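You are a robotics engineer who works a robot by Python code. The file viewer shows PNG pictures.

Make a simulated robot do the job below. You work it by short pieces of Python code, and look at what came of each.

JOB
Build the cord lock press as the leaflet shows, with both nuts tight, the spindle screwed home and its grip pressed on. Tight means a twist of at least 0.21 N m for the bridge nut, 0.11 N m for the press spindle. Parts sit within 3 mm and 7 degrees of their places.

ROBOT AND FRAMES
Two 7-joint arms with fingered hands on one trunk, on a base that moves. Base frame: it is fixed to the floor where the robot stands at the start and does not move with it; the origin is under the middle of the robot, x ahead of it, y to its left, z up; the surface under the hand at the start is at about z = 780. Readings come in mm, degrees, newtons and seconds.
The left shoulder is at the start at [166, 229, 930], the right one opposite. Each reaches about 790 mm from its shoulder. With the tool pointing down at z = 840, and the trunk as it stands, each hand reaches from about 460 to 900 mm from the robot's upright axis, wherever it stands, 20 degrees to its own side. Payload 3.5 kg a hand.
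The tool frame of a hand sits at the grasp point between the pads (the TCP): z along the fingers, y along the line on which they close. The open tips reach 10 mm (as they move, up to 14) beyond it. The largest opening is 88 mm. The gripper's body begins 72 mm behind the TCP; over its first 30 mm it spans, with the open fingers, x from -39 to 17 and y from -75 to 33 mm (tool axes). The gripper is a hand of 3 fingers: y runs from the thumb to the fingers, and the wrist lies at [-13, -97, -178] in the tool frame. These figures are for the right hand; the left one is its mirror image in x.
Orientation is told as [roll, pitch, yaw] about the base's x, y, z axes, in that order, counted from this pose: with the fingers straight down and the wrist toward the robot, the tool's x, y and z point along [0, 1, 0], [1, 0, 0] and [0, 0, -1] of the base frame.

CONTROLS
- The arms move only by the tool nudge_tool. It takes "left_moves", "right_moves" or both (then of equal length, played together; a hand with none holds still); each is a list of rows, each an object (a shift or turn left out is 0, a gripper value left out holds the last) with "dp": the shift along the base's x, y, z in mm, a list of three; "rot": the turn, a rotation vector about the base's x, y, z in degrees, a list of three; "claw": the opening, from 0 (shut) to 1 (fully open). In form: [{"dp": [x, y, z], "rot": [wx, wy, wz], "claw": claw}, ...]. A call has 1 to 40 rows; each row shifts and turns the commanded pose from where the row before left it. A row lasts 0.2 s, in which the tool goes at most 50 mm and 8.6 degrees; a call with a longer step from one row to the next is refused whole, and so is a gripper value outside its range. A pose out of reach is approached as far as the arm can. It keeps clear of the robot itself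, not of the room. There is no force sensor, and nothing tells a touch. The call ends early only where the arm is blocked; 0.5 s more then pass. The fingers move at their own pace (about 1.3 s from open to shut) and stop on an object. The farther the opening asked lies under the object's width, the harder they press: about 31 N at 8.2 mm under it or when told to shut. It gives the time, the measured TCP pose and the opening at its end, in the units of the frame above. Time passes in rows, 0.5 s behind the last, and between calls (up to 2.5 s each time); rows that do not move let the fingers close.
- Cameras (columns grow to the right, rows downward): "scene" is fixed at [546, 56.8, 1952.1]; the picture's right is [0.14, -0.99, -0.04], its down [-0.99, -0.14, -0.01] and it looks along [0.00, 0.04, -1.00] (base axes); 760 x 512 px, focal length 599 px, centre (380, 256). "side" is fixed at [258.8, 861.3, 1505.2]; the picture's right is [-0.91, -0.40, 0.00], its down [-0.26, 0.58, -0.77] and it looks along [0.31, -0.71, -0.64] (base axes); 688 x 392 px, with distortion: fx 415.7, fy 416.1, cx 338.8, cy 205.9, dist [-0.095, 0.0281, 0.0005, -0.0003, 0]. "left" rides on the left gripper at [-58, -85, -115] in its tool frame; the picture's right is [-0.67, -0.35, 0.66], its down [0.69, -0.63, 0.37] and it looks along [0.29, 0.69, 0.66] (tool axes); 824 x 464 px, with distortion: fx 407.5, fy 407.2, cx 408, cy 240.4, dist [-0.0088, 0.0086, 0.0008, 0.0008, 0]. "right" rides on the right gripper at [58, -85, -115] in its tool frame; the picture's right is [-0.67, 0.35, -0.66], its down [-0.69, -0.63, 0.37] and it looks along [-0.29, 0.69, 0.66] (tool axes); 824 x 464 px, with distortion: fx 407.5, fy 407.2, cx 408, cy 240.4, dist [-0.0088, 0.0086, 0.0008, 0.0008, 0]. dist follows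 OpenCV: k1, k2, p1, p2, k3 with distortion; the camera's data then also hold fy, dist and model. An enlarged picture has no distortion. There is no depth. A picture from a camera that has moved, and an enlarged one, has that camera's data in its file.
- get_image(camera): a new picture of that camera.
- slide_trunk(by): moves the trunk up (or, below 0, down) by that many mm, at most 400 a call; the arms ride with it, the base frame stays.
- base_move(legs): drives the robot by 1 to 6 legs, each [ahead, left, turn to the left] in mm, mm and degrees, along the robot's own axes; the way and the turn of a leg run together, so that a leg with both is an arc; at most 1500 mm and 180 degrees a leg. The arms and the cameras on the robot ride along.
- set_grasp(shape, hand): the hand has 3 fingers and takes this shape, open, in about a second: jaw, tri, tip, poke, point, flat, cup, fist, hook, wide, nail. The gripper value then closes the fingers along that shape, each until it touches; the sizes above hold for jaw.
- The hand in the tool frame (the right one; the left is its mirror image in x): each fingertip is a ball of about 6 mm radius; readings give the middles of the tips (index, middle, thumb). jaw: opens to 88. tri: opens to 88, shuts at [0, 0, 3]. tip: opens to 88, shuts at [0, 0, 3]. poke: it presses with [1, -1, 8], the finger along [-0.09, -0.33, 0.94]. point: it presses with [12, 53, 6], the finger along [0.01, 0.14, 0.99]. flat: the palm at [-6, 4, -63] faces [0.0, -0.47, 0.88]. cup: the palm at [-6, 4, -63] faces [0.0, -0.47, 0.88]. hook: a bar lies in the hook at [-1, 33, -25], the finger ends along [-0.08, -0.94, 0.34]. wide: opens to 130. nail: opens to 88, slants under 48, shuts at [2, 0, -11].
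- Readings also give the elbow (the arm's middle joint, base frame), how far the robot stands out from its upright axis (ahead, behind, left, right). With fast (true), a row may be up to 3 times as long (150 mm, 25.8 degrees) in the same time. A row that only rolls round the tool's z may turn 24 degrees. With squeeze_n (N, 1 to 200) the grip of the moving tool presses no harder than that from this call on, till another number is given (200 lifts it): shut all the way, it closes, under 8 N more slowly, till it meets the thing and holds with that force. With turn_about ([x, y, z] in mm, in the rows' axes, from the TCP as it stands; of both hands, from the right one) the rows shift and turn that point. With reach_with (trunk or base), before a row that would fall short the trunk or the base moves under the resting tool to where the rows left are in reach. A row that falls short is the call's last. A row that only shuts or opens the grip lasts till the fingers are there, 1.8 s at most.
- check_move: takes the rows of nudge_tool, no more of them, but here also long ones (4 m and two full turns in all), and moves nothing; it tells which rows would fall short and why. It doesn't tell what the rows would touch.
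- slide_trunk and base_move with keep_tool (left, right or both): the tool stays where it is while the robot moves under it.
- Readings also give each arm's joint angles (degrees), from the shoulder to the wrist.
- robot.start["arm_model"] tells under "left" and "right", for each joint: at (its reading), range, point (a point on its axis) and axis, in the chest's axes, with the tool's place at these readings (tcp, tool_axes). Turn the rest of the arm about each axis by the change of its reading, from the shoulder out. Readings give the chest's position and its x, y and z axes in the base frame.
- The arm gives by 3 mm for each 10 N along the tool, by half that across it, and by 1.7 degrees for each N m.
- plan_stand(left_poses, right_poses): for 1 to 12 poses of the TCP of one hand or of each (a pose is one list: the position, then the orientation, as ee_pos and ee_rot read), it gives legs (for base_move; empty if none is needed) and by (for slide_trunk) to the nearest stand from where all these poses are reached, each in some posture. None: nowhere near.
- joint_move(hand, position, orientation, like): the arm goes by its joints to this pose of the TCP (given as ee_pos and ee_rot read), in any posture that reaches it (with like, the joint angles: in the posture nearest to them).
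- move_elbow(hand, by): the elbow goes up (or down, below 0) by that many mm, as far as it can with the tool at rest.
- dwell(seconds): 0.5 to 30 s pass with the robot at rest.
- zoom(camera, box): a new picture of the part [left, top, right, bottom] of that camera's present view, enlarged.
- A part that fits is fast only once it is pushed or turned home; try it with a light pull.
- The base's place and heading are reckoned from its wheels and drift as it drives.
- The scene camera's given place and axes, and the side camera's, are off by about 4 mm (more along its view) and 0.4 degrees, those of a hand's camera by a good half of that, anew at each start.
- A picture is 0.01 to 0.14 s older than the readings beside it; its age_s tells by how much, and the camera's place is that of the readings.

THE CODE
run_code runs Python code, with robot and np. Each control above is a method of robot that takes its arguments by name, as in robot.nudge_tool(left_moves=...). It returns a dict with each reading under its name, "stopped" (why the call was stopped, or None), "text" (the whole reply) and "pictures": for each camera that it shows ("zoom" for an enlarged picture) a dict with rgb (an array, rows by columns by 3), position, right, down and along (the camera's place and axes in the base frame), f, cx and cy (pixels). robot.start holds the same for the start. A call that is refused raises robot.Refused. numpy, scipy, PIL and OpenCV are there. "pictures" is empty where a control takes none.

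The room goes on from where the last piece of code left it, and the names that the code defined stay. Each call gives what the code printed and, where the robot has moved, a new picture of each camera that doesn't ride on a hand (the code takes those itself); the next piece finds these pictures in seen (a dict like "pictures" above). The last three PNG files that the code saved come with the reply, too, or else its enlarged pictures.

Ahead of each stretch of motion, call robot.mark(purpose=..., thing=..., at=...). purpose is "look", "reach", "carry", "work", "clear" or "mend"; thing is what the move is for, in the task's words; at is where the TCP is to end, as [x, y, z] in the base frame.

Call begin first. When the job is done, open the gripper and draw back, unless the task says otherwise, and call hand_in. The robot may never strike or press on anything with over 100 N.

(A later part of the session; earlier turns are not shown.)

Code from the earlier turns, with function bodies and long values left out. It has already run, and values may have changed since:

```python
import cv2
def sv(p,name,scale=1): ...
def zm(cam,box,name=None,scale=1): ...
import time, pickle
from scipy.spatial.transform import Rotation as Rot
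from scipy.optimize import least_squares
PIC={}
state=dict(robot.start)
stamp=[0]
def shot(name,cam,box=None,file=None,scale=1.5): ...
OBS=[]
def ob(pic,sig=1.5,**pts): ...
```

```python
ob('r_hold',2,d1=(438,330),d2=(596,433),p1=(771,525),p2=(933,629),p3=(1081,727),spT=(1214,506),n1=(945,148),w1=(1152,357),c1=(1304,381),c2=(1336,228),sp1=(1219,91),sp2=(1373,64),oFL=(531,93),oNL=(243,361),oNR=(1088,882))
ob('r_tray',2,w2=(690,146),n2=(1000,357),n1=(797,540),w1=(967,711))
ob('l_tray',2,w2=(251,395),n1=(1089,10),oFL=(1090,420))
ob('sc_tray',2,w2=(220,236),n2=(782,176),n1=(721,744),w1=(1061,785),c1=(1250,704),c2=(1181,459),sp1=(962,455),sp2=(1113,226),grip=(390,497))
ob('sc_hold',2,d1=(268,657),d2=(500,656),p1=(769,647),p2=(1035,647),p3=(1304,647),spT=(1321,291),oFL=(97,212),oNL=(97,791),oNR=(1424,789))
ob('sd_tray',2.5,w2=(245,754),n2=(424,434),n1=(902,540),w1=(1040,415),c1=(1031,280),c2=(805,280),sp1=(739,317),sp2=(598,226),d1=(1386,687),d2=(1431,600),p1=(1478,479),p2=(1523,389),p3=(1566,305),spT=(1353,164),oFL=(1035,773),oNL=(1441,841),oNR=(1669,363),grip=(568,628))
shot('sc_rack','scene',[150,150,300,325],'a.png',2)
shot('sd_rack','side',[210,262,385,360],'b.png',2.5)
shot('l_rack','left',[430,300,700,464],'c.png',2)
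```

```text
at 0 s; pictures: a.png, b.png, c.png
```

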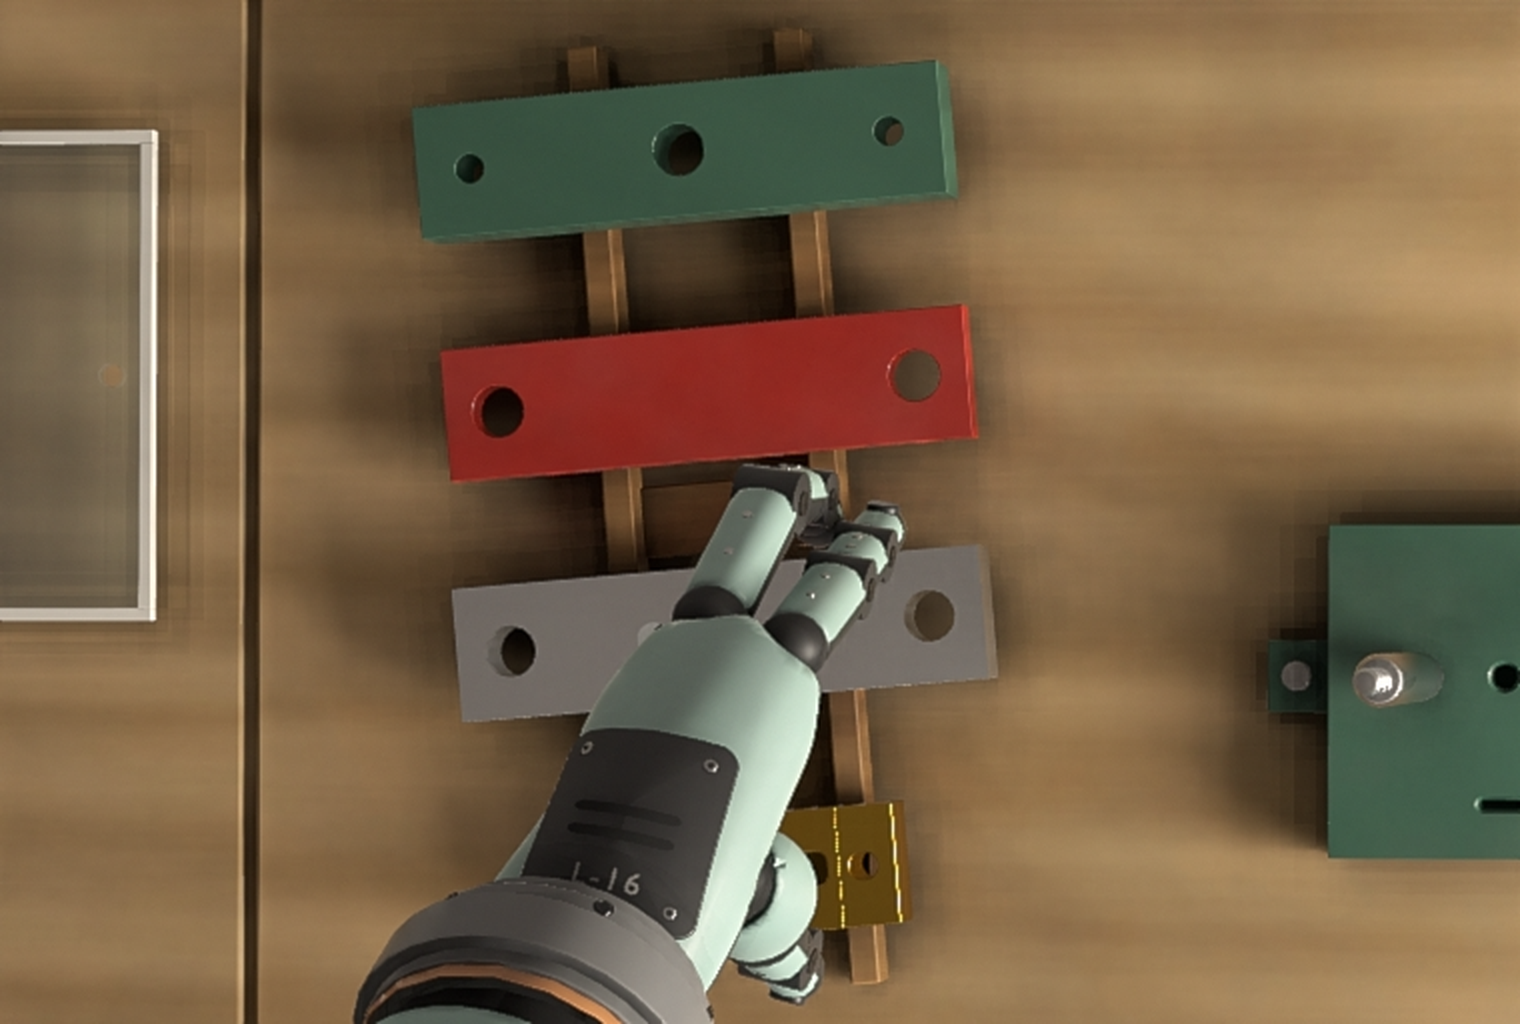

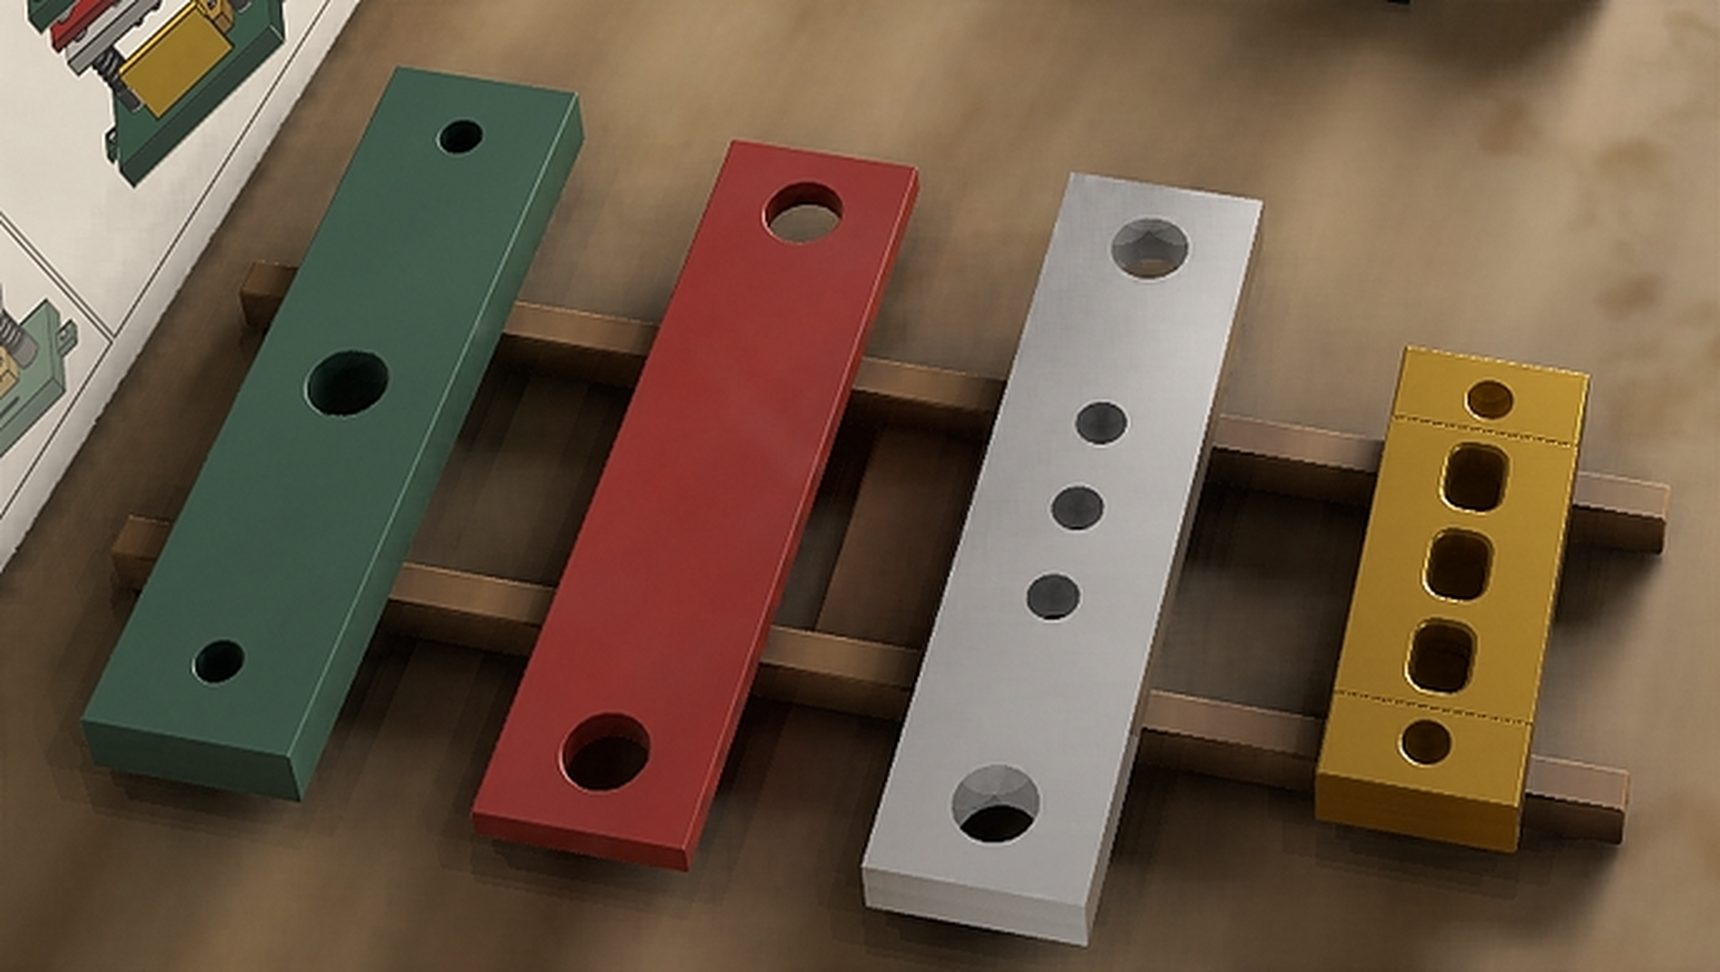

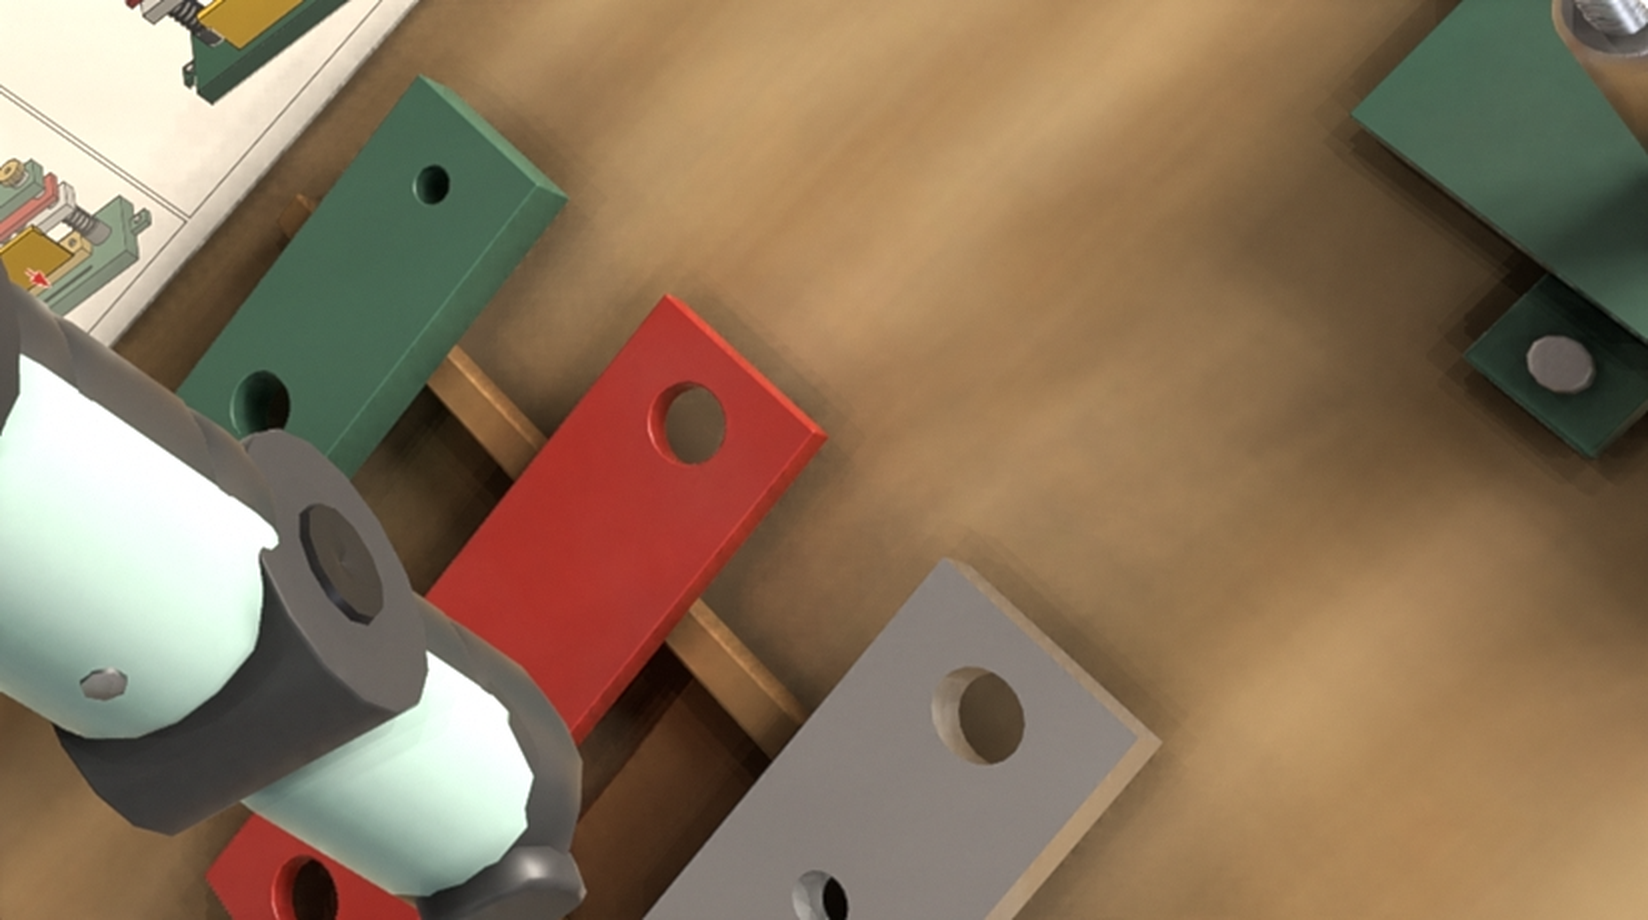

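```python
ob('sc_rack',2,GL=(469,168),GM=(678,149),GR=(888,131),RL=(498,411),RR=(914,374),SL=(511,650),SR=(929,615),BR=(863,863))
ob('sd_rack',2.5,GL=(218,661),GM=(347,382),GR=(460,136),RL=(605,752),RR=(803,212),SL=(995,803),SR=(1150,248),BR=(1490,399),BL=(1426,741))
ob('l_rack',2,GR=(431,184),RR=(687,422),SR=(978,715))
CAMS=['scene','side','left','right']
CAL={c:np.zeros(6) for c in CAMS}   # dt (cam axes, mm), dr (cam axes, rad)
POSE={}
def camRT(p,cal=None,pose=None):
    R=np.array([p['right'],p['down'],p['along']],float).T
    u,_,vt=np.linalg.svd(R); R=u@vt
    c=CAL[p['cam']] if cal is None else cal
    if pose is not None: c=c+pose
    return R@Rot.from_rotvec(c[3:]).as_matrix(), np.array(p['position'],float)+R@c[:3]
def projRT(p,R,t,X):
    q=(np.atleast_2d(X)-t)@R
    x,y=q[:,0]/q[:,2],q[:,1]/q[:,2]
    if p.get('dist') is not None:
        k1,k2,p1,p2,k3=p['dist'];r2=x*x+y*y;d=1+k1*r2+k2*r2*r2
        x,y=x*d+2*p1*x*y+p2*(r2+2*x*x),y*d+p1*(r2+2*y*y)+2*p2*x*y
    return np.stack([p['f']*x+p['cx'],p.get('fy',p['f'])*y+p['cy']],1)
def RT(name):
    p=PIC[name]; return camRT(p,None,POSE.get((p['cam'],p['stamp'])))
def proj(name,X):
    p=PIC[name]; return projRT(p,*RT(name),X)*p['scale']
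def ray(name,u,v):
    p=PIC[name];R,t=RT(name);u/=p['scale'];v/=p['scale']
    if p.get('dist') is not None:
        K=np.array([[p['f'],0,p['cx']],[0,p['fy'],p['cy']],[0,0,1]])
        x,y=cv2.undistortPoints(np.array([[[u,v]]],float),K,np.array(p['dist']))[0,0]
    else: x,y=(u-p['cx'])/p['f'],(v-p['cy'])/p['f']
    d=R@np.array([x,y,1]);return t,d/np.linalg.norm(d)
def atz(name,u,v,z):
    t,d=ray(name,u,v);return t+d*(z-t[2])/d[2]
def tri(rs):
    A=sum(np.eye(3)-np.outer(d,d) for t,d in rs);b=sum((np.eye(3)-np.outer(d,d))@t for t,d in rs)
    return np.linalg.solve(A,b)
def zon(name,u,v,xy):
    t,d=ray(name,u,v);s=((np.array(xy[:2])-t[:2])@d[:2])/(d[:2]@d[:2]);P=t+s*d
    return P[2],np.linalg.norm(P[:2]-np.array(xy[:2]))
PT={}
SAMEZ=[['bFL','bFR','bNL','bNR','hL','hR'],['sL','sR'],['shL','shR'],['oFL','oNL','oNR'],['w1','w2'],['n1','n2'],['c1','c2'],['d1','d2'],['p1','p2','p3'],['GL','GM','GR'],['RL','RR'],['SL','SR'],['BL','BR']]
VERT=[('sL','shL'),('sR','shR')]
def bundle(verbose=True,psig=(0.25,0.06)):
    names=sorted({o[1] for o in OBS})
    for n in names:
        if n not in PT:
            rs=[ray(o[0],o[2]*PIC[o[0]]['scale'],o[3]*PIC[o[0]]['scale']) for o in OBS if o[1]==n]
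            PT[n]=tri(rs) if len(rs)>1 else rs[0][0]+rs[0][1]*(810-rs[0][0][2])/rs[0][1][2]
    poses=sorted({(PIC[o[0]]['cam'],PIC[o[0]]['stamp']) for o in OBS if PIC[o[0]]['cam'] in('left','right')})
    ix={n:i for i,n in enumerate(names)}
    byp={}
    for o in OBS: byp.setdefault(o[0],[]).append(o)
    byp={k:(np.array([ix[o[1]] for o in v]),np.array([[o[2],o[3]] for o in v]),np.array([o[4] for o in v])) for k,v in byp.items()}
    sc=np.array([1,1,1,1e-3,1e-3,1e-3])
    def un(x):
        cal={c:x[6*i:6*i+6]*sc for i,c in enumerate(CAMS)}
        po={k:x[24+6*i:30+6*i]*sc for i,k in enumerate(poses)}
        return cal,po,x[24+6*len(poses):].reshape(-1,3)
    def f(x):
        cal,po,X=un(x);r=[]
        for k,(ii,uv,sg) in byp.items():
            p=PIC[k];R,t=camRT(p,cal[p['cam']],po.get((p['cam'],p['stamp'])))
            r.append(((projRT(p,R,t,X[ii])-uv)/sg[:,None]).ravel())
        for c in CAMS:
            s=np.array([3,3,5,.005,.005,.005]) if c in('scene','side') else np.array([1.6,1.6,2.5,.003,.003,.003])
            r.append(cal[c]/s)
        for k in poses: r.append(po[k]/np.array([psig[0]]*3+[np.radians(psig[1])]*3))
        for g in SAMEZ:
            z=X[[ix[n] for n in g if n in ix],2]
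            if len(z)>1:r.append((z-z.mean())/0.1)
        for a,b in VERT:
            if a in ix and b in ix: r.append((X[ix[a],:2]-X[ix[b],:2])/0.1)
        return np.concatenate(r)
    x0=np.concatenate([CAL[c]/sc for c in CAMS]+[POSE.get(k,np.zeros(6))/sc for k in poses]+[PT[n] for n in names])
    s=least_squares(f,x0,loss='soft_l1',f_scale=2,max_nfev=30)
    cal,po,X=un(s.x);CAL.update(cal);POSE.update(po)
    for n in names: PT[n]=X[ix[n]].copy()
    C=np.linalg.inv(s.jac.T@s.jac+1e-9*np.eye(len(x0)));sd=np.sqrt(np.diag(C))[24+6*len(poses):].reshape(-1,3)
    print('cost',round(s.cost,1),'n',len(s.fun)-len(x0))
    for c in CAMS: print(c,CAL[c][:3].round(2),np.degrees(CAL[c][3:]).round(3))
    for o in OBS:
        e=(proj(o[0],PT[o[1]])[0]/PIC[o[0]]['scale']-o[2:4])/o[4]
        if np.abs(e).max()>2.5: print(' outl',o[0],o[1],e.round(1))
    for n in names:
        if verbose is True or (verbose and n in verbose): print(n,PT[n].round(1),sd[ix[n]].round(1))
np.set_printoptions(suppress=True,linewidth=150)
bundle()
```

```text
cost 18.5 n 137
scene [-0.66 -0.94  2.5 ] [ 0.043  0.1   -0.038]
side [-0.14  0.55  4.81] [0.162 0.031 0.063]
left [-0.98  0.8  -1.7 ] [ 0.032 -0.179  0.167]
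right [0.7  0.58 1.37] [-0.062 -0.099 -0.098]
BL [413.1 434.7 808. ] [1.8 2.1 2.8]
BR [431.9 352.8 808. ] [1.7 1.8 2.8]
GL [641.5 515.2 807.8] [2.1 2.4 2.7]
GM [656.9 446.8 807.8] [2.1 2.2 2.7]
GR [672.3 378.4 807.8] [2.1 2.  2.7]
RL [563.4 497.5 799.5] [1.9 2.3 2.8]
RR [594.3 360.6 799.5] [1.9 1.9 2.8]
SL [485.4 479.8 805.6] [1.8 2.2 2.7]
SR [516.1 343.1 805.6] [1.8 1.8 2.7]
bFL [563.6 216.9 799.5] [1.8 1.6 2.8]
bFR [591.   19.2 799.5] [1.9 1.5 2.8]
bNL [454.8 202.  799.5] [1.7 1.5 2.8]
bNR [482.2   4.  799.5] [1.7 1.5 2.8]
c1 [ 834.3 -236.4  804. ] [2.7 2.2 3.1]
c2 [ 886.7 -213.7  804. ] [2.9 2.2 3.1]
d1 [671.  -86.  816.6] [2.1 1.7 2.8]
d2 [ 676.1 -122.7  816.6] [2.1 1.7 2.8]
gL [512.6 222.5 790.7] [1.7 1.6 2.8]
grip [853.4 -39.2 812.4] [2.6 1.7 3. ]
hL [522.3 153.1 799.5] [1.7 1.5 2.8]
hR [533.7  69.7 799.5] [1.8 1.5 2.8]
n1 [ 811.4 -121.9  798.8] [2.5 1.9 3. ]
n2 [ 940.4 -117.9  798.8] [3.  1.9 3. ]
oFL [741.9 -51.3 795.6] [2.3 1.7 2.9]
oNL [648.  -64.1 795.6] [2.  1.6 2.9]
oNR [ 677.3 -277.   795.6] [2.2 2.2 2.9]
p1 [ 682.2 -163.3  824. ] [2.2 1.8 2.9]
p2 [ 688.  -205.1  824. ] [2.2 2.  2.9]
p3 [ 693.7 -246.9  824. ] [2.2 2.1 2.9]
sL [518.5 180.5 943.7] [1.6 1.4 2.2]
sR [537.4  42.2 943.8] [1.6 1.4 2.2]
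shL [518.5 180.5 910.1] [1.6 1.4 2.3]
shR [537.4  42.2 910.1] [1.7 1.4 2.3]
sp1 [ 875.5 -161.3  823.5] [2.8 2.  3. ]
sp2 [ 929.9 -187.2  823.2] [3.  2.1 3.1]
spT [ 744.  -232.8  857.8] [2.4 2.1 2.8]
w1 [ 814.5 -200.8  788.8] [2.6 2.1 3.1]
w2 [914.2   5.3 788.8] [2.9 1.7 3.1]
at 0 s; pictures: none, as the robot has not moved
```

```python
R0=np.array([[0,1,0],[1,0,0],[0,0,-1]],float).T
def Rrpy(rpy): return Rot.from_euler('xyz',rpy,degrees=True).as_matrix()@R0
def rpyR(R): return Rot.from_matrix(R@R0.T).as_euler('xyz',degrees=True)
def chk(hand,poses,show=True):
    p=np.array(state[hand+'_ee_pos']);R=Rrpy(state[hand+'_ee_rot']);rows=[]
    for q,r in poses:
        R2=Rrpy(r);rows.append({'dp':(np.array(q)-p).tolist(),'rot':np.degrees(Rot.from_matrix(R2@R.T).as_rotvec()).tolist()});p=np.array(q,float);R=R2
    r=robot.check_move(**{hand+'_moves':rows})
    if show: print(r['text'])
    return r
r=chk('right',[([671,-86,812],[0,0,8]),([600,0,990],[0,0,8]),([522,153,980],[0,0,8]),([522,153,815],[0,0,8])]);print(r.keys())
for n in ['c1','c2','sp1','sp2','n1','n2','w1','w2','grip']:
    print(n);chk('right',[(PT[n]+[0,0,80],[0,0,0]),(PT[n]+[0,0,-3],[0,0,0])])
print(robot.plan_stand(right_poses=[[522,153,815,0,0,8],[518,180,970,0,0,8],[940,-118,795,0,0,0],[930,-187,810,0,0,0],[914,5,786,0,0,0]],left_poses=[[422,394,800,0,0,12],[657,447,800,0,0,12],[528,111,810,0,0,8]])['text'])
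```

```text
every row is in reach
right fingertips at the last pose, as now bent (base frame): [[568.0, 165.0, 814.0], [571.0, 151.0, 813.0], [470.0, 147.0, 815.0]]
dict_keys(['stopped', 'text', 'every row is in reach', 'right fingertips at the last pose, as now bent (base frame)', 'pictures'])
c1
every row is in reach
right fingertips at the last pose, as now bent (base frame): [[881.0, -231.0, 800.0], [882.0, -245.0, 799.0], [782.0, -236.0, 801.0]]
c2
right hand would fall short: row 1, 2 (row 1: the arm is stretched; short by 71.0 mm and 0.0 degrees; no clear posture reaches the last pose from here; it does with the base 100.0 mm ahead and 0.0 to the left; it does with the tool turned by [0.0, -30.0, 0.0] degrees about the base axes; with reach_with the robot looks for a place from which the rows are in reach)
right fingertips at the last pose, as now bent (base frame): [[933.0, -208.0, 800.0], [934.0, -222.0, 799.0], [834.0, -213.0, 801.0]]
sp1
right hand would fall short: row 1, 2 (row 1: the arm is stretched; short by 65.0 mm and 0.0 degrees; no clear posture reaches the last pose from here; it does with the base 100.0 mm ahead and 0.0 to the left; it does with the tool turned by [21.0, -21.0, 0.0] degrees about the base axes; with reach_with the robot looks for a place from which the rows are in reach)
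right fingertips at the last pose, as now bent (base frame): [[922.0, -156.0, 820.0], [923.0, -170.0, 819.0], [823.0, -161.0, 821.0]]
sp2
right hand would fall short: row 1, 2 (row 1: the arm is stretched; short by 147.0 mm and 0.0 degrees; no clear posture reaches the last pose from here; it does with the base 200.0 mm ahead and 0.0 to the left; with reach_with the robot looks for a place from which the rows are in reach)
right fingertips at the last pose, as now bent (base frame): [[977.0, -182.0, 819.0], [978.0, -196.0, 818.0], [878.0, -187.0, 820.0]]
n1
every row is in reach
right fingertips at the last pose, as now bent (base frame): [[858.0, -117.0, 795.0], [859.0, -131.0, 794.0], [759.0, -121.0, 796.0]]
n2
right hand would fall short: row 1, 2 (row 1: the arm is stretched; short by 164.0 mm and 0.0 degrees; no clear posture reaches the last pose from here; it does with the base 200.0 mm ahead and 0.0 to the left; with reach_with the robot looks for a place from which the rows are in reach)
right fingertips at the last pose, as now bent (base frame): [[987.0, -113.0, 795.0], [988.0, -127.0, 794.0], [888.0, -117.0, 796.0]]
w1
every row is in reach
right fingertips at the last pose, as now bent (base frame): [[861.0, -196.0, 785.0], [862.0, -210.0, 784.0], [762.0, -200.0, 786.0]]
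w2
right hand would fall short: row 1, 2 (row 1: the arm is stretched; short by 164.0 mm and 0.0 degrees; no clear posture reaches the last pose from here; it does with the base 200.0 mm ahead and 0.0 to the left; with reach_with the robot looks for a place from which the rows are in reach)
right fingertips at the last pose, as now bent (base frame): [[961.0, 11.0, 785.0], [962.0, -3.0, 784.0], [862.0, 6.0, 786.0]]
grip
right hand would fall short: row 1, 2 (row 1: the arm is stretched; short by 63.0 mm and 0.0 degrees; no clear posture reaches the last pose from here; it does with the base 100.0 mm ahead and 0.0 to the left; it does with the tool turned by [21.0, -21.0, 0.0] degrees about the base axes; with reach_with the robot looks for a place from which the rows are in reach)
right fingertips at the last pose, as now bent (base frame): [[900.0, -34.0, 809.0], [901.0, -48.0, 808.0], [801.0, -39.0, 810.0]]
legs: [[225.0, -75.0, 0.0], [0.0, 0.0, 30.0]]
by: 100.0
at 0 s; pictures: scene, side
```

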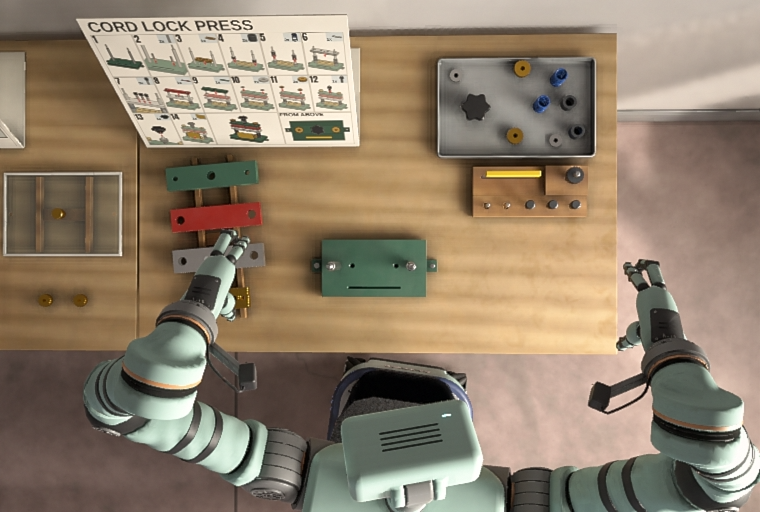

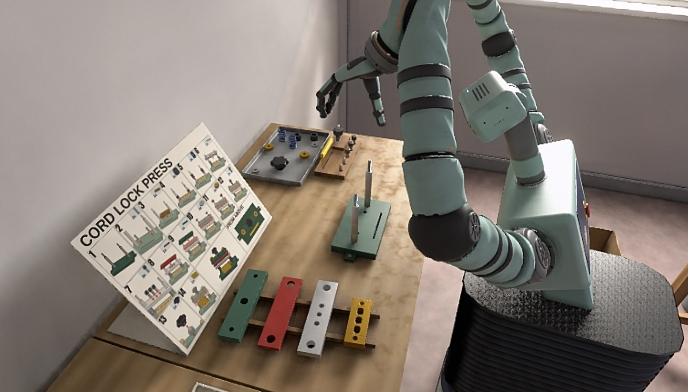

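```python
shot('t1','scene',[290,330,530,490],'a.png',1.6)
shot('t2','side',[380,130,688,392],'b.png',2)
shot('t3','scene',[560,240,760,420],'c.png',1.8)
```

```text
at 0 s; pictures: a.png, b.png, c.png
```

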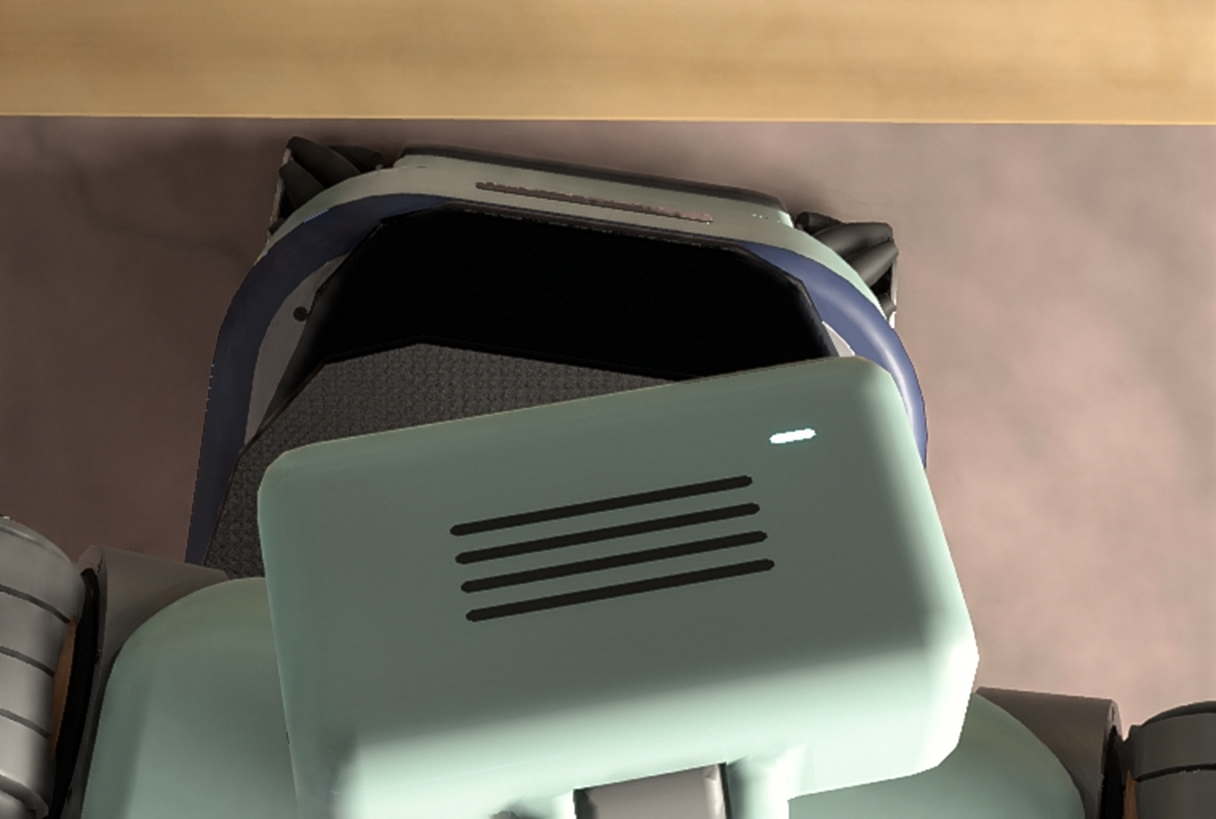

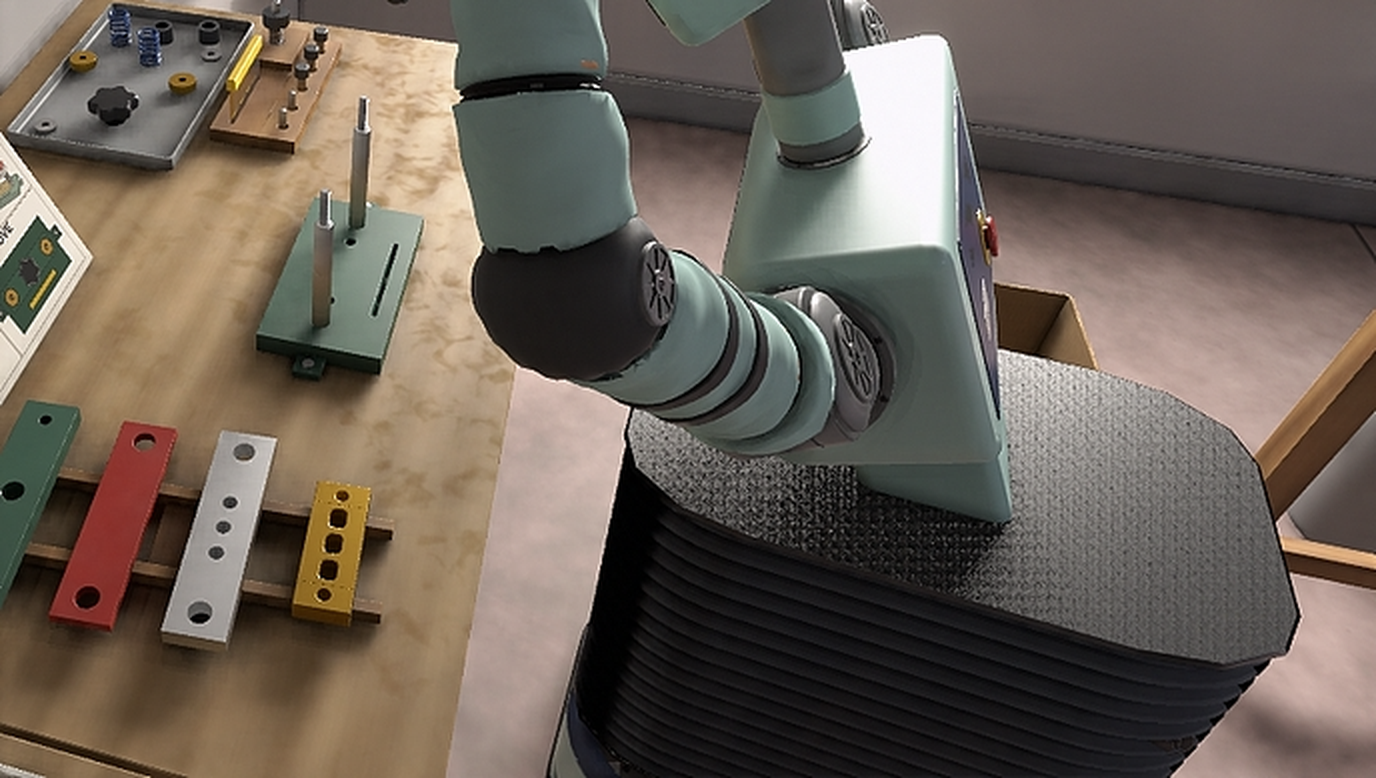

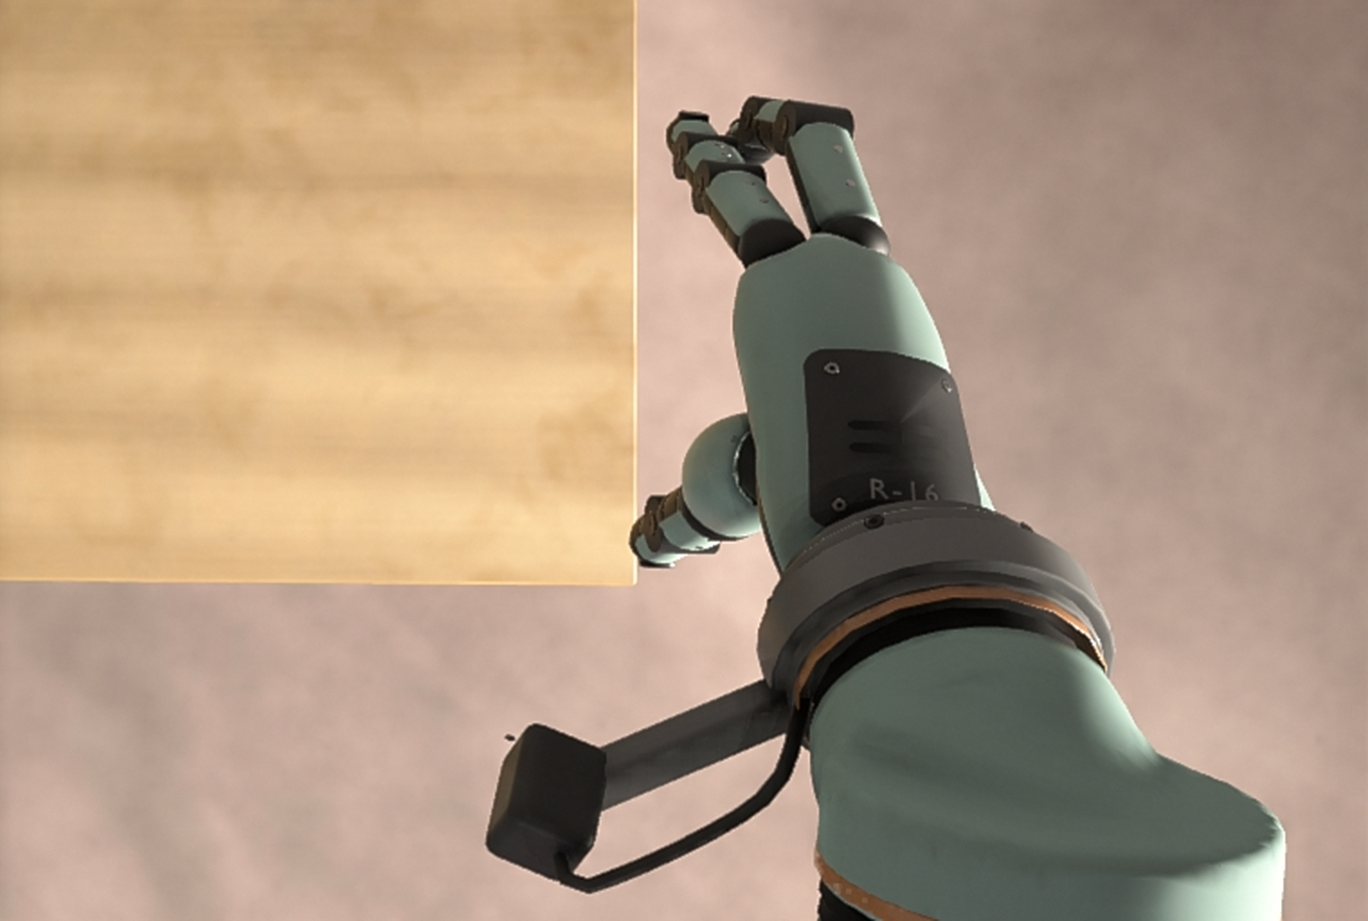

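```python
PIC['sc0']=dict(robot.start['pictures']['scene'],cam='scene',stamp=0,scale=1)
PIC['sd0']=dict(robot.start['pictures']['side'],cam='side',stamp=0,scale=1)
print('table edge',atz('t1',0,116,780),atz('t1',1216,123,780),atz('t3',636,584,780))
print('platform corner',tri([ray('t1',325,363),ray('t2',626,432)]),tri([ray('t1',325,363),ray('t2',634,465)]))
print('leaflet',tri([ray('sc0',78,19),ray('sd0',71,243)]),tri([ray('sc0',347,15),ray('sd0',201,122)]),tri([ray('sc0',147,147),ray('sd0',187,355)]),tri([ray('sc0',359,146),ray('sd0',271,217)]))
print('head',tri([ray('sc0',343,422),ray('sd0',459,97)]),tri([ray('sc0',446,416),ray('sd0',467,88)]))
AM=robot.start['arm_model']
def fk(hand,q,full=False):
    m=AM[hand];R=np.eye(3);t=np.zeros(3);P=[];A=[]
    for i in range(7):
        a=np.array(m['axis'][i]);a/=np.linalg.norm(a);p=np.array(m['point'][i])
        P.append(R@p+t);A.append(R@a)
        Ri=Rot.from_rotvec(a*np.radians(q[i]-m['at'][i])).as_matrix()
        t=R@(p-Ri@p)+t;R=R@Ri
    T=np.array(m['tool_axes']).T
    return (R@np.array(m['tcp'])+t,R@T,np.array(P),np.array(A))
for h in('left','right'):
    p,R,P,A=fk(h,AM[h]['at']);C=np.array(state['chest axes']).T;c=np.array(state['chest position'])
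    print(h,(C@p+c).round(1),[(C@x+c).round(0) for x in P[[1,3,5]]],np.linalg.norm(P[3]-P[1]),np.linalg.norm(P[5]-P[3]))
for x in (850,870,880,890,900,920):
    chk('right',[([x,-200,830],[0,0,0])])
```

```text
table edge [336.91207783 252.29058893 780.        ] [ 401.38547434 -210.06197559  780.        ] [ 424.05541395 -374.29460594  780.        ]
platform corner [247.37816404 118.03184777 714.03343076] [235.46399126 119.32643481 675.93241332]
leaflet [ 846.99247314  607.38375815 1042.60532363] [ 904.46956314  193.83833153 1045.15261792] [697.98636301 589.04082768 785.75755666] [755.67430357 173.62989357 787.64363845]
head [ 337.39563602  107.289437   1176.94864997] [ 347.10464317  -28.38661284 1138.6410575 ]
left [ 486.3  270.1 1181.7] [array([165., 229., 931.]), array([ 290.,  422., 1127.]), array([ 388.,  283., 1359.])] 302.5784195873856 287.36196686409295
right [ 521.  -229.9 1185.9] [array([ 166., -228.,  931.]), array([ 314., -388., 1141.]), array([ 423., -243., 1363.])] 302.61031046545656 287.2923249932027
every row is in reach
right fingertips at the last pose, as now bent (base frame): [[897.0, -195.0, 829.0], [898.0, -209.0, 828.0], [798.0, -199.0, 830.0]]
right hand would fall short: row 1 (row 1: the arm is stretched; short by 22.0 mm and 0.0 degrees; no clear posture reaches the last pose from here; it does with the base 100.0 mm ahead and 0.0 to the left; it does with the tool turned by [21.0, -21.0, 0.0] degrees about the base axes; with reach_with the robot looks for a place from which the rows are in reach)
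right fingertips at the last pose, as now bent (base frame): [[917.0, -195.0, 829.0], [918.0, -209.0, 828.0], [818.0, -199.0, 830.0]]
right hand would fall short: row 1 (row 1: the arm is stretched; short by 42.0 mm and 0.0 degrees; no clear posture reaches the last pose from here; it does with the base 100.0 mm ahead and 0.0 to the left; it does with the tool turned by [0.0, -30.0, 0.0] degrees about the base axes; with reach_with the robot looks for a place from which the rows are in reach)
right fingertips at the last pose, as now bent (base frame): [[927.0, -195.0, 829.0], [928.0, -209.0, 828.0], [828.0, -199.0, 830.0]]
right hand would fall short: row 1 (row 1: the arm is stretched; short by 57.0 mm and 0.0 degrees; no clear posture reaches the last pose from here; it does with the base 100.0 mm ahead and 0.0 to the left; it does with the tool turned by [0.0, -30.0, 0.0] degrees about the base axes; with reach_with the robot looks for a place from which the rows are in reach)
right fingertips at the last pose, as now bent (base frame): [[937.0, -195.0, 829.0], [938.0, -209.0, 828.0], [838.0, -199.0, 830.0]]
right hand would fall short: row 1 (row 1: the arm is stretched; short by 74.0 mm and 0.0 degrees; no clear posture reaches the last pose from here; it does with the base 100.0 mm ahead and 0.0 to the left; with reach_with the robot looks for a place from which the rows are in reach)
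right fingertips at the last pose, as now bent (base frame): [[947.0, -195.0, 829.0], [948.0, -209.0, 828.0], [848.0, -199.0, 830.0]]
right hand would fall short: row 1 (row 1: the arm is stretched; short by 107.0 mm and 0.0 degrees; no clear posture reaches the last pose from here; it does with the base 200.0 mm ahead and 0.0 to the left; with reach_with the robot looks for a place from which the rows are in reach)
right fingertips at the last pose, as now bent (base frame): [[967.0, -195.0, 829.0], [968.0, -209.0, 828.0], [868.0, -199.0, 830.0]]
at 0 s; pictures: scene, side
```

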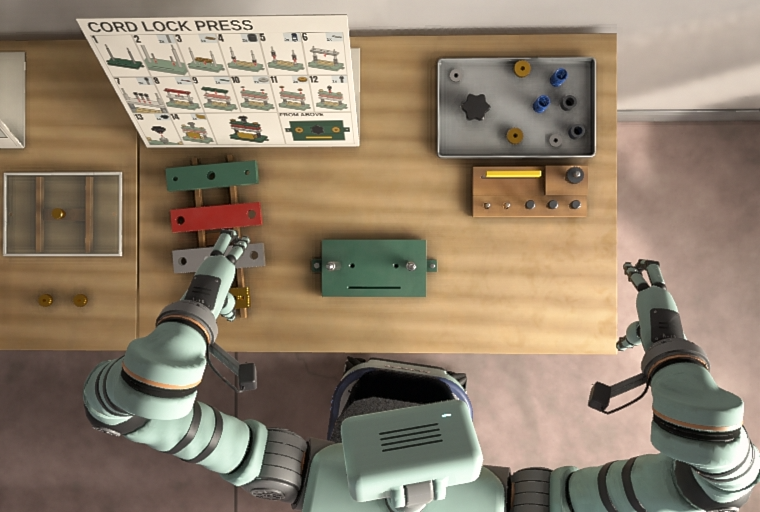

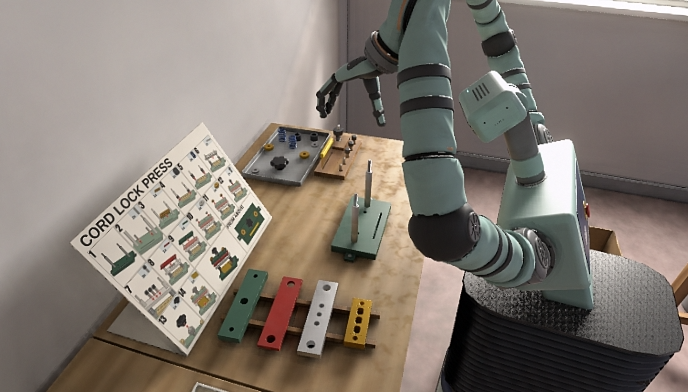

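```python
def tos(S,p,r):
    Rz=Rot.from_euler('z',-S[2],degrees=True).as_matrix()
    return Rz@(np.array(p,float)-[S[0],S[1],0]),[r[0],r[1],r[2]-S[2]]
import re
def okS(hand,S,poses):
    try: r=chk(hand,[tos(S,*p) for p in poses],False)
    except robot.Refused as e: return 'REF '+str(e)[:60]
    t=r['text'].split('\n')[0]
    if 'every row' in t: return 'ok'
    m=re.search(r'short: (row [\d, ]+) \(row \d+: ([^;]*);',t)
    return m.group(1)+' '+m.group(2)[:28] if m else t[:80]
tests={
 'far':('right',[([750,-150,900],[0,0,5]),([940,-118,850],[0,0,5]),([940,-118,793],[0,0,5]),([930,-187,870],[0,0,5]),([914,5,840],[0,0,20])]),
 'cols':('right',[([650,-50,980],[0,0,20]),([537,42,975],[0,0,30]),([518,180,975],[0,0,40]),([518,180,830],[0,0,40])]),
 'mid':('right',[([650,-50,1000],[0,0,20]),([528,111,1020],[0,0,30])]),
 'guard':('right',[([650,-50,900],[0,0,8]),([490,105,880],[0,0,8]),([486,105,830],[0,0,8])]),
 'Lpl':('left',[([422,394,900],[0,0,13]),([422,394,800],[0,0,13]),([657,447,830],[0,0,13]),([600,400,970],[0,0,10]),([528,111,970],[0,0,8]),([528,111,808],[0,0,8])]),
}
t0=time.time()
for S in [(0,0,0),(110,0,0),(110,0,8),(100,-70,8),(110,-140,8),(70,-30,20),(80,-100,20),(50,-50,30),(60,-120,30)]:
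    print(S,{k:okS(h,S,p) for k,(h,p) in tests.items()},round(time.time()-t0))
```

```text
(0, 0, 0) {'far': 'row 2, 3, 4, 5 the arm is stretched', 'cols': 'ok', 'mid': 'ok', 'guard': 'ok', 'Lpl': 'row 2 joint 1, 4 at its end (1 is '} 1
(110, 0, 0) {'far': 'ok', 'cols': 'row 2, 3, 4 the arm would meet the robot', 'mid': 'row 2 the arm would meet the robot', 'guard': 'row 2, 3 the arm would meet the robot', 'Lpl': 'row 1, 2, 3, 5, 6 joint 1, 5 at its end (1 is '} 3
(110, 0, 8) {'far': 'ok', 'cols': 'row 2, 3, 4 the arm would meet the robot', 'mid': 'row 2 the arm would meet the robot', 'guard': 'row 2, 3 the arm would meet the robot', 'Lpl': 'row 1, 2, 3, 5, 6 joint 2, 4 at its end (1 is '} 5
(100, -70, 8) {'far': 'ok', 'cols': 'row 2, 3 the arm would meet the robot', 'mid': 'ok', 'guard': 'row 2 the arm would meet the robot', 'Lpl': 'row 2, 3, 6 joint 2 at its end (1 is at '} 7
(110, -140, 8) {'far': 'row 5 the arm is stretched', 'cols': 'row 2, 3, 4 the arm would meet the robot', 'mid': 'ok', 'guard': 'row 3 the arm would meet the robot', 'Lpl': 'row 1, 2, 3, 6 joint 2 at its end (1 is at '} 9
(70, -30, 20) {'far': 'ok', 'cols': 'row 2, 3, 4 the arm would meet the robot', 'mid': 'ok', 'guard': 'row 2, 3 the arm would meet the robot', 'Lpl': 'row 5, 6 the arm would meet the robot'} 10
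(80, -100, 20) {'far': 'ok', 'cols': 'row 2 the arm would meet the robot', 'mid': 'ok', 'guard': 'ok', 'Lpl': 'ok'} 11
(50, -50, 30) {'far': 'ok', 'cols': 'ok', 'mid': 'ok', 'guard': 'row 2, 3 the arm would meet the robot', 'Lpl': 'row 6 the arm would meet the robot'} 12
(60, -120, 30) {'far': 'ok', 'cols': 'ok', 'mid': 'ok', 'guard': 'ok', 'Lpl': 'ok'} 13
at 0 s; pictures: scene, side
```

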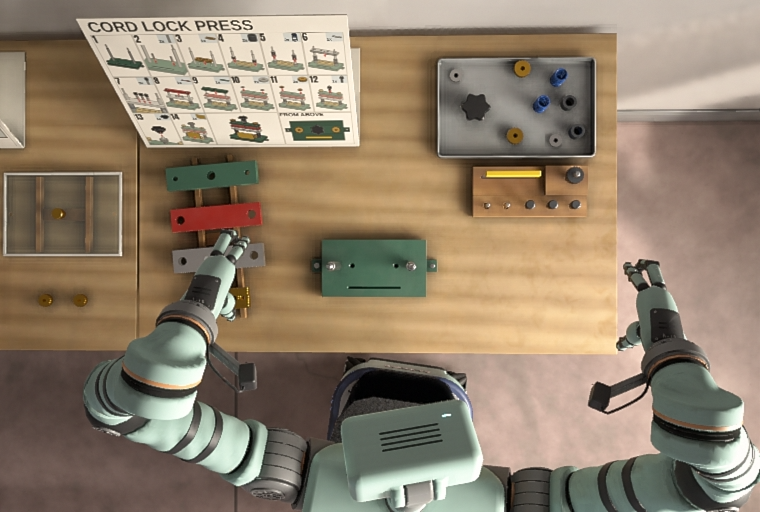

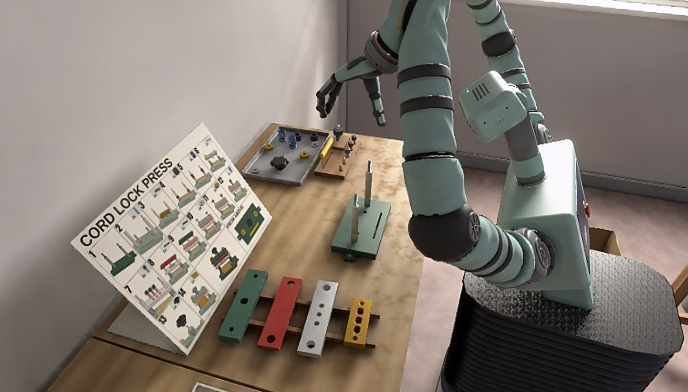

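```python
for z in (0,200,300,400): print('box',z,atz('t2',1000,284,z).round(),atz('t2',1072,294,z).round(),'chair',atz('t2',1270,490,z).round(),atz('t2',1285,545,z).round())
def yawrange(hand,S,P,y0,via):
    out=[]
    for sg in(-1,1):
        poses=[(via,[0,0,y0]),(P,[0,0,y0])]+[(P,[0,0,y0+sg*10*i]) for i in range(1,20)]
        t=okS(hand,S,poses)
        m=re.match(r'row (\d+)[\d, ]* (.*)',t)
        out.append((y0+sg*10*(int(m.group(1))-3),m.group(2)[:14]) if m else t)
    return out
for S in [(60,-120,30),(70,-150,30),(40,-130,38),(80,-170,35),(70,-130,25)]:
    print(S,{k:okS(h,S,p) for k,(h,p) in tests.items()})
    for nm,P in [('L',[518,180,942]),('M',[528,111,970]),('R',[537,42,942])]:
        print('   ',nm,'right',yawrange('right',S,P,50,[650,-50,1000]),'left',yawrange('left',S,P,0,[450,350,1000]))
```

```text
box 0 [ -351. -1216.     0.] [ -476. -1240.     0.] chair [-728. -845.    0.] [-727. -732.    0.]
box 200 [-270. -940.  200.] [-378. -960.  200.] chair [-596. -618.  200.] [-596. -520.  200.]
box 300 [-229. -802.  300.] [-329. -821.  300.] chair [-530. -505.  300.] [-530. -414.  300.]
box 400 [-188. -663.  400.] [-280. -681.  400.] chair [-465. -392.  400.] [-464. -308.  400.]
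(60, -120, 30) {'far': 'ok', 'cols': 'ok', 'mid': 'ok', 'guard': 'ok', 'Lpl': 'ok'}
    L right [(-30, 'joint 1, 5, 7 '), (160, 'joint 5 at its')] left [(-90, 'joint 5 at its'), (90, 'joint 1, 7 at ')]
    M right [(-20, 'joint 1, 7 at '), (140, 'joint 5 at its')] left [(-90, 'joint 5 at its'), (80, 'joint 1, 5, 7 ')]
    R right [(20, 'the arm would '), (140, 'joint 5 at its')] left [(-110, 'joint 5 at its'), (0, 'the arm would ')]
(70, -150, 30) {'far': 'ok', 'cols': 'ok', 'mid': 'ok', 'guard': 'ok', 'Lpl': 'ok'}
    L right [(-30, 'joint 5, 7 at '), (160, 'joint 5 at its')] left [(-80, 'joint 5 at its'), (90, 'joint 1, 7 at ')]
    M right [(-20, 'joint 1, 5, 7 '), (150, 'joint 5 at its')] left [(-90, 'joint 5 at its'), (80, 'joint 1, 5, 7 ')]
    R right [(30, 'the arm would '), (140, 'joint 5 at its')] left [(-100, 'joint 5 at its'), (10, 'the arm would ')]
(40, -130, 38) {'far': 'ok', 'cols': 'ok', 'mid': 'ok', 'guard': 'ok', 'Lpl': 'row 3 the arm is stretched'}
    L right [(-30, 'joint 1, 5, 7 '), (150, 'joint 5 at its')] left [(-90, 'joint 5 at its'), (100, 'joint 5, 7 at ')]
    M right [(-20, 'joint 1, 7 at '), (140, 'joint 5 at its')] left [(-100, 'joint 5 at its'), (60, 'the arm would ')]
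    R right [(-10, 'joint 1, 7 at '), (130, 'joint 5 at its')] left [(-90, 'the arm would '), (60, 'the arm would ')]
(80, -170, 35) {'far': 'ok', 'cols': 'ok', 'mid': 'ok', 'guard': 'ok', 'Lpl': 'ok'}
    L right [(-20, 'joint 5, 7 at '), (160, 'joint 5 at its')] left [(-80, 'joint 5 at its'), (100, 'joint 1, 5, 7 ')]
    M right [(-20, 'joint 1, 7 at '), (150, 'joint 5 at its')] left [(-90, 'joint 5 at its'), (90, 'joint 1, 5, 7 ')]
    R right [(30, 'the arm would '), (140, 'joint 5 at its')] left [(-100, 'joint 5 at its'), (20, 'the arm would ')]
(70, -130, 25) {'far': 'ok', 'cols': 'ok', 'mid': 'ok', 'guard': 'ok', 'Lpl': 'ok'}
    L right [(-20, 'the arm would '), (160, 'joint 5 at its')] left [(-80, 'joint 5 at its'), (80, 'joint 1, 7 at ')]
    M right [(-20, 'joint 1, 5, 7 '), (150, 'joint 5 at its')] left [(-90, 'joint 5 at its'), (70, 'joint 1, 7 at ')]
    R right [(40, 'the arm would '), (140, 'joint 5 at its')] left [(-100, 'joint 5 at its'), (10, 'the arm would ')]
at 0 s; pictures: scene, side
```

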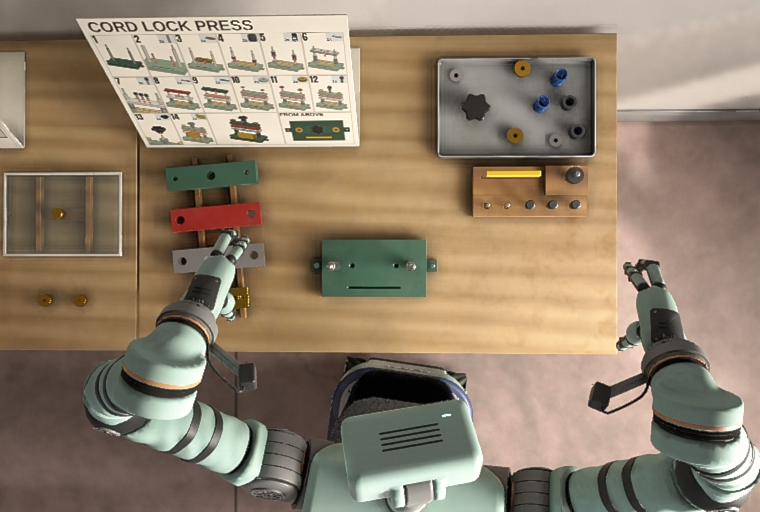

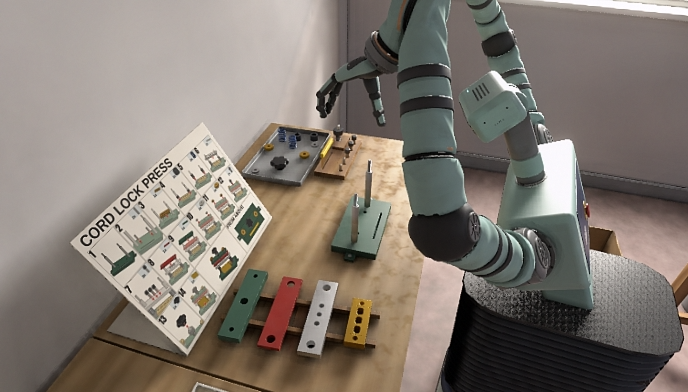

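```python
def upd(r,quiet=False):
    for k,v in r.items():
        if k!='pictures': state[k]=v
    stamp[0]+=1
    if r.get('stopped'): print('STOPPED',r['stopped'])
    return r
robot.mark(purpose='reach',thing='dowel',at=[671,-86,815])
r=upd(robot.base_move(legs=[[29,-134,30]]))
print(r['text'])
```

```text
t: 2.3
left_ee_pos: [351.3, 360.5, 1177.8]
left_ee_rot: [-0.1, 0.1, 30.3]
left_grip_width: 87.6
left_shape: jaw
left_fingertips: [[-4.9, 49.4, 1.9], [8.5, 50.1, 3.1], [0.2, -50.2, 0.7]]
left_joint angles: [170.6, 79.3, -76.2, 80.4, 164.6, -153.0, 103.2]
left_elbow: [99.4, 391.8, 1126.6]
right_ee_pos: [632.6, -53.5, 1181.8]
right_ee_rot: [0.1, 0.1, 30.2]
right_grip_width: 87.7
right_shape: jaw
right_fingertips: [[5.2, 48.0, 1.7], [-8.7, 50.2, 3.3], [0.3, -50.0, 1.6]]
right_joint angles: [168.2, 71.3, -76.5, 74.0, 156.9, -146.4, 98.2]
right_elbow: [527.7, -300.0, 1137.2]
trunk travel left (down, up): [-25.0, 430.0]
robot x, y, heading: [62.0, -118.0, 30.2]
stands out: [592.0, 265.0, 491.0, 458.0]
chest position: [159.5, -63.5, 914.9]
chest axes: [[0.7639, 0.4446, -0.4677], [-0.503, 0.8643, 0.0], [0.4042, 0.2353, 0.8839]]
at 2 s; pictures: scene, side
```

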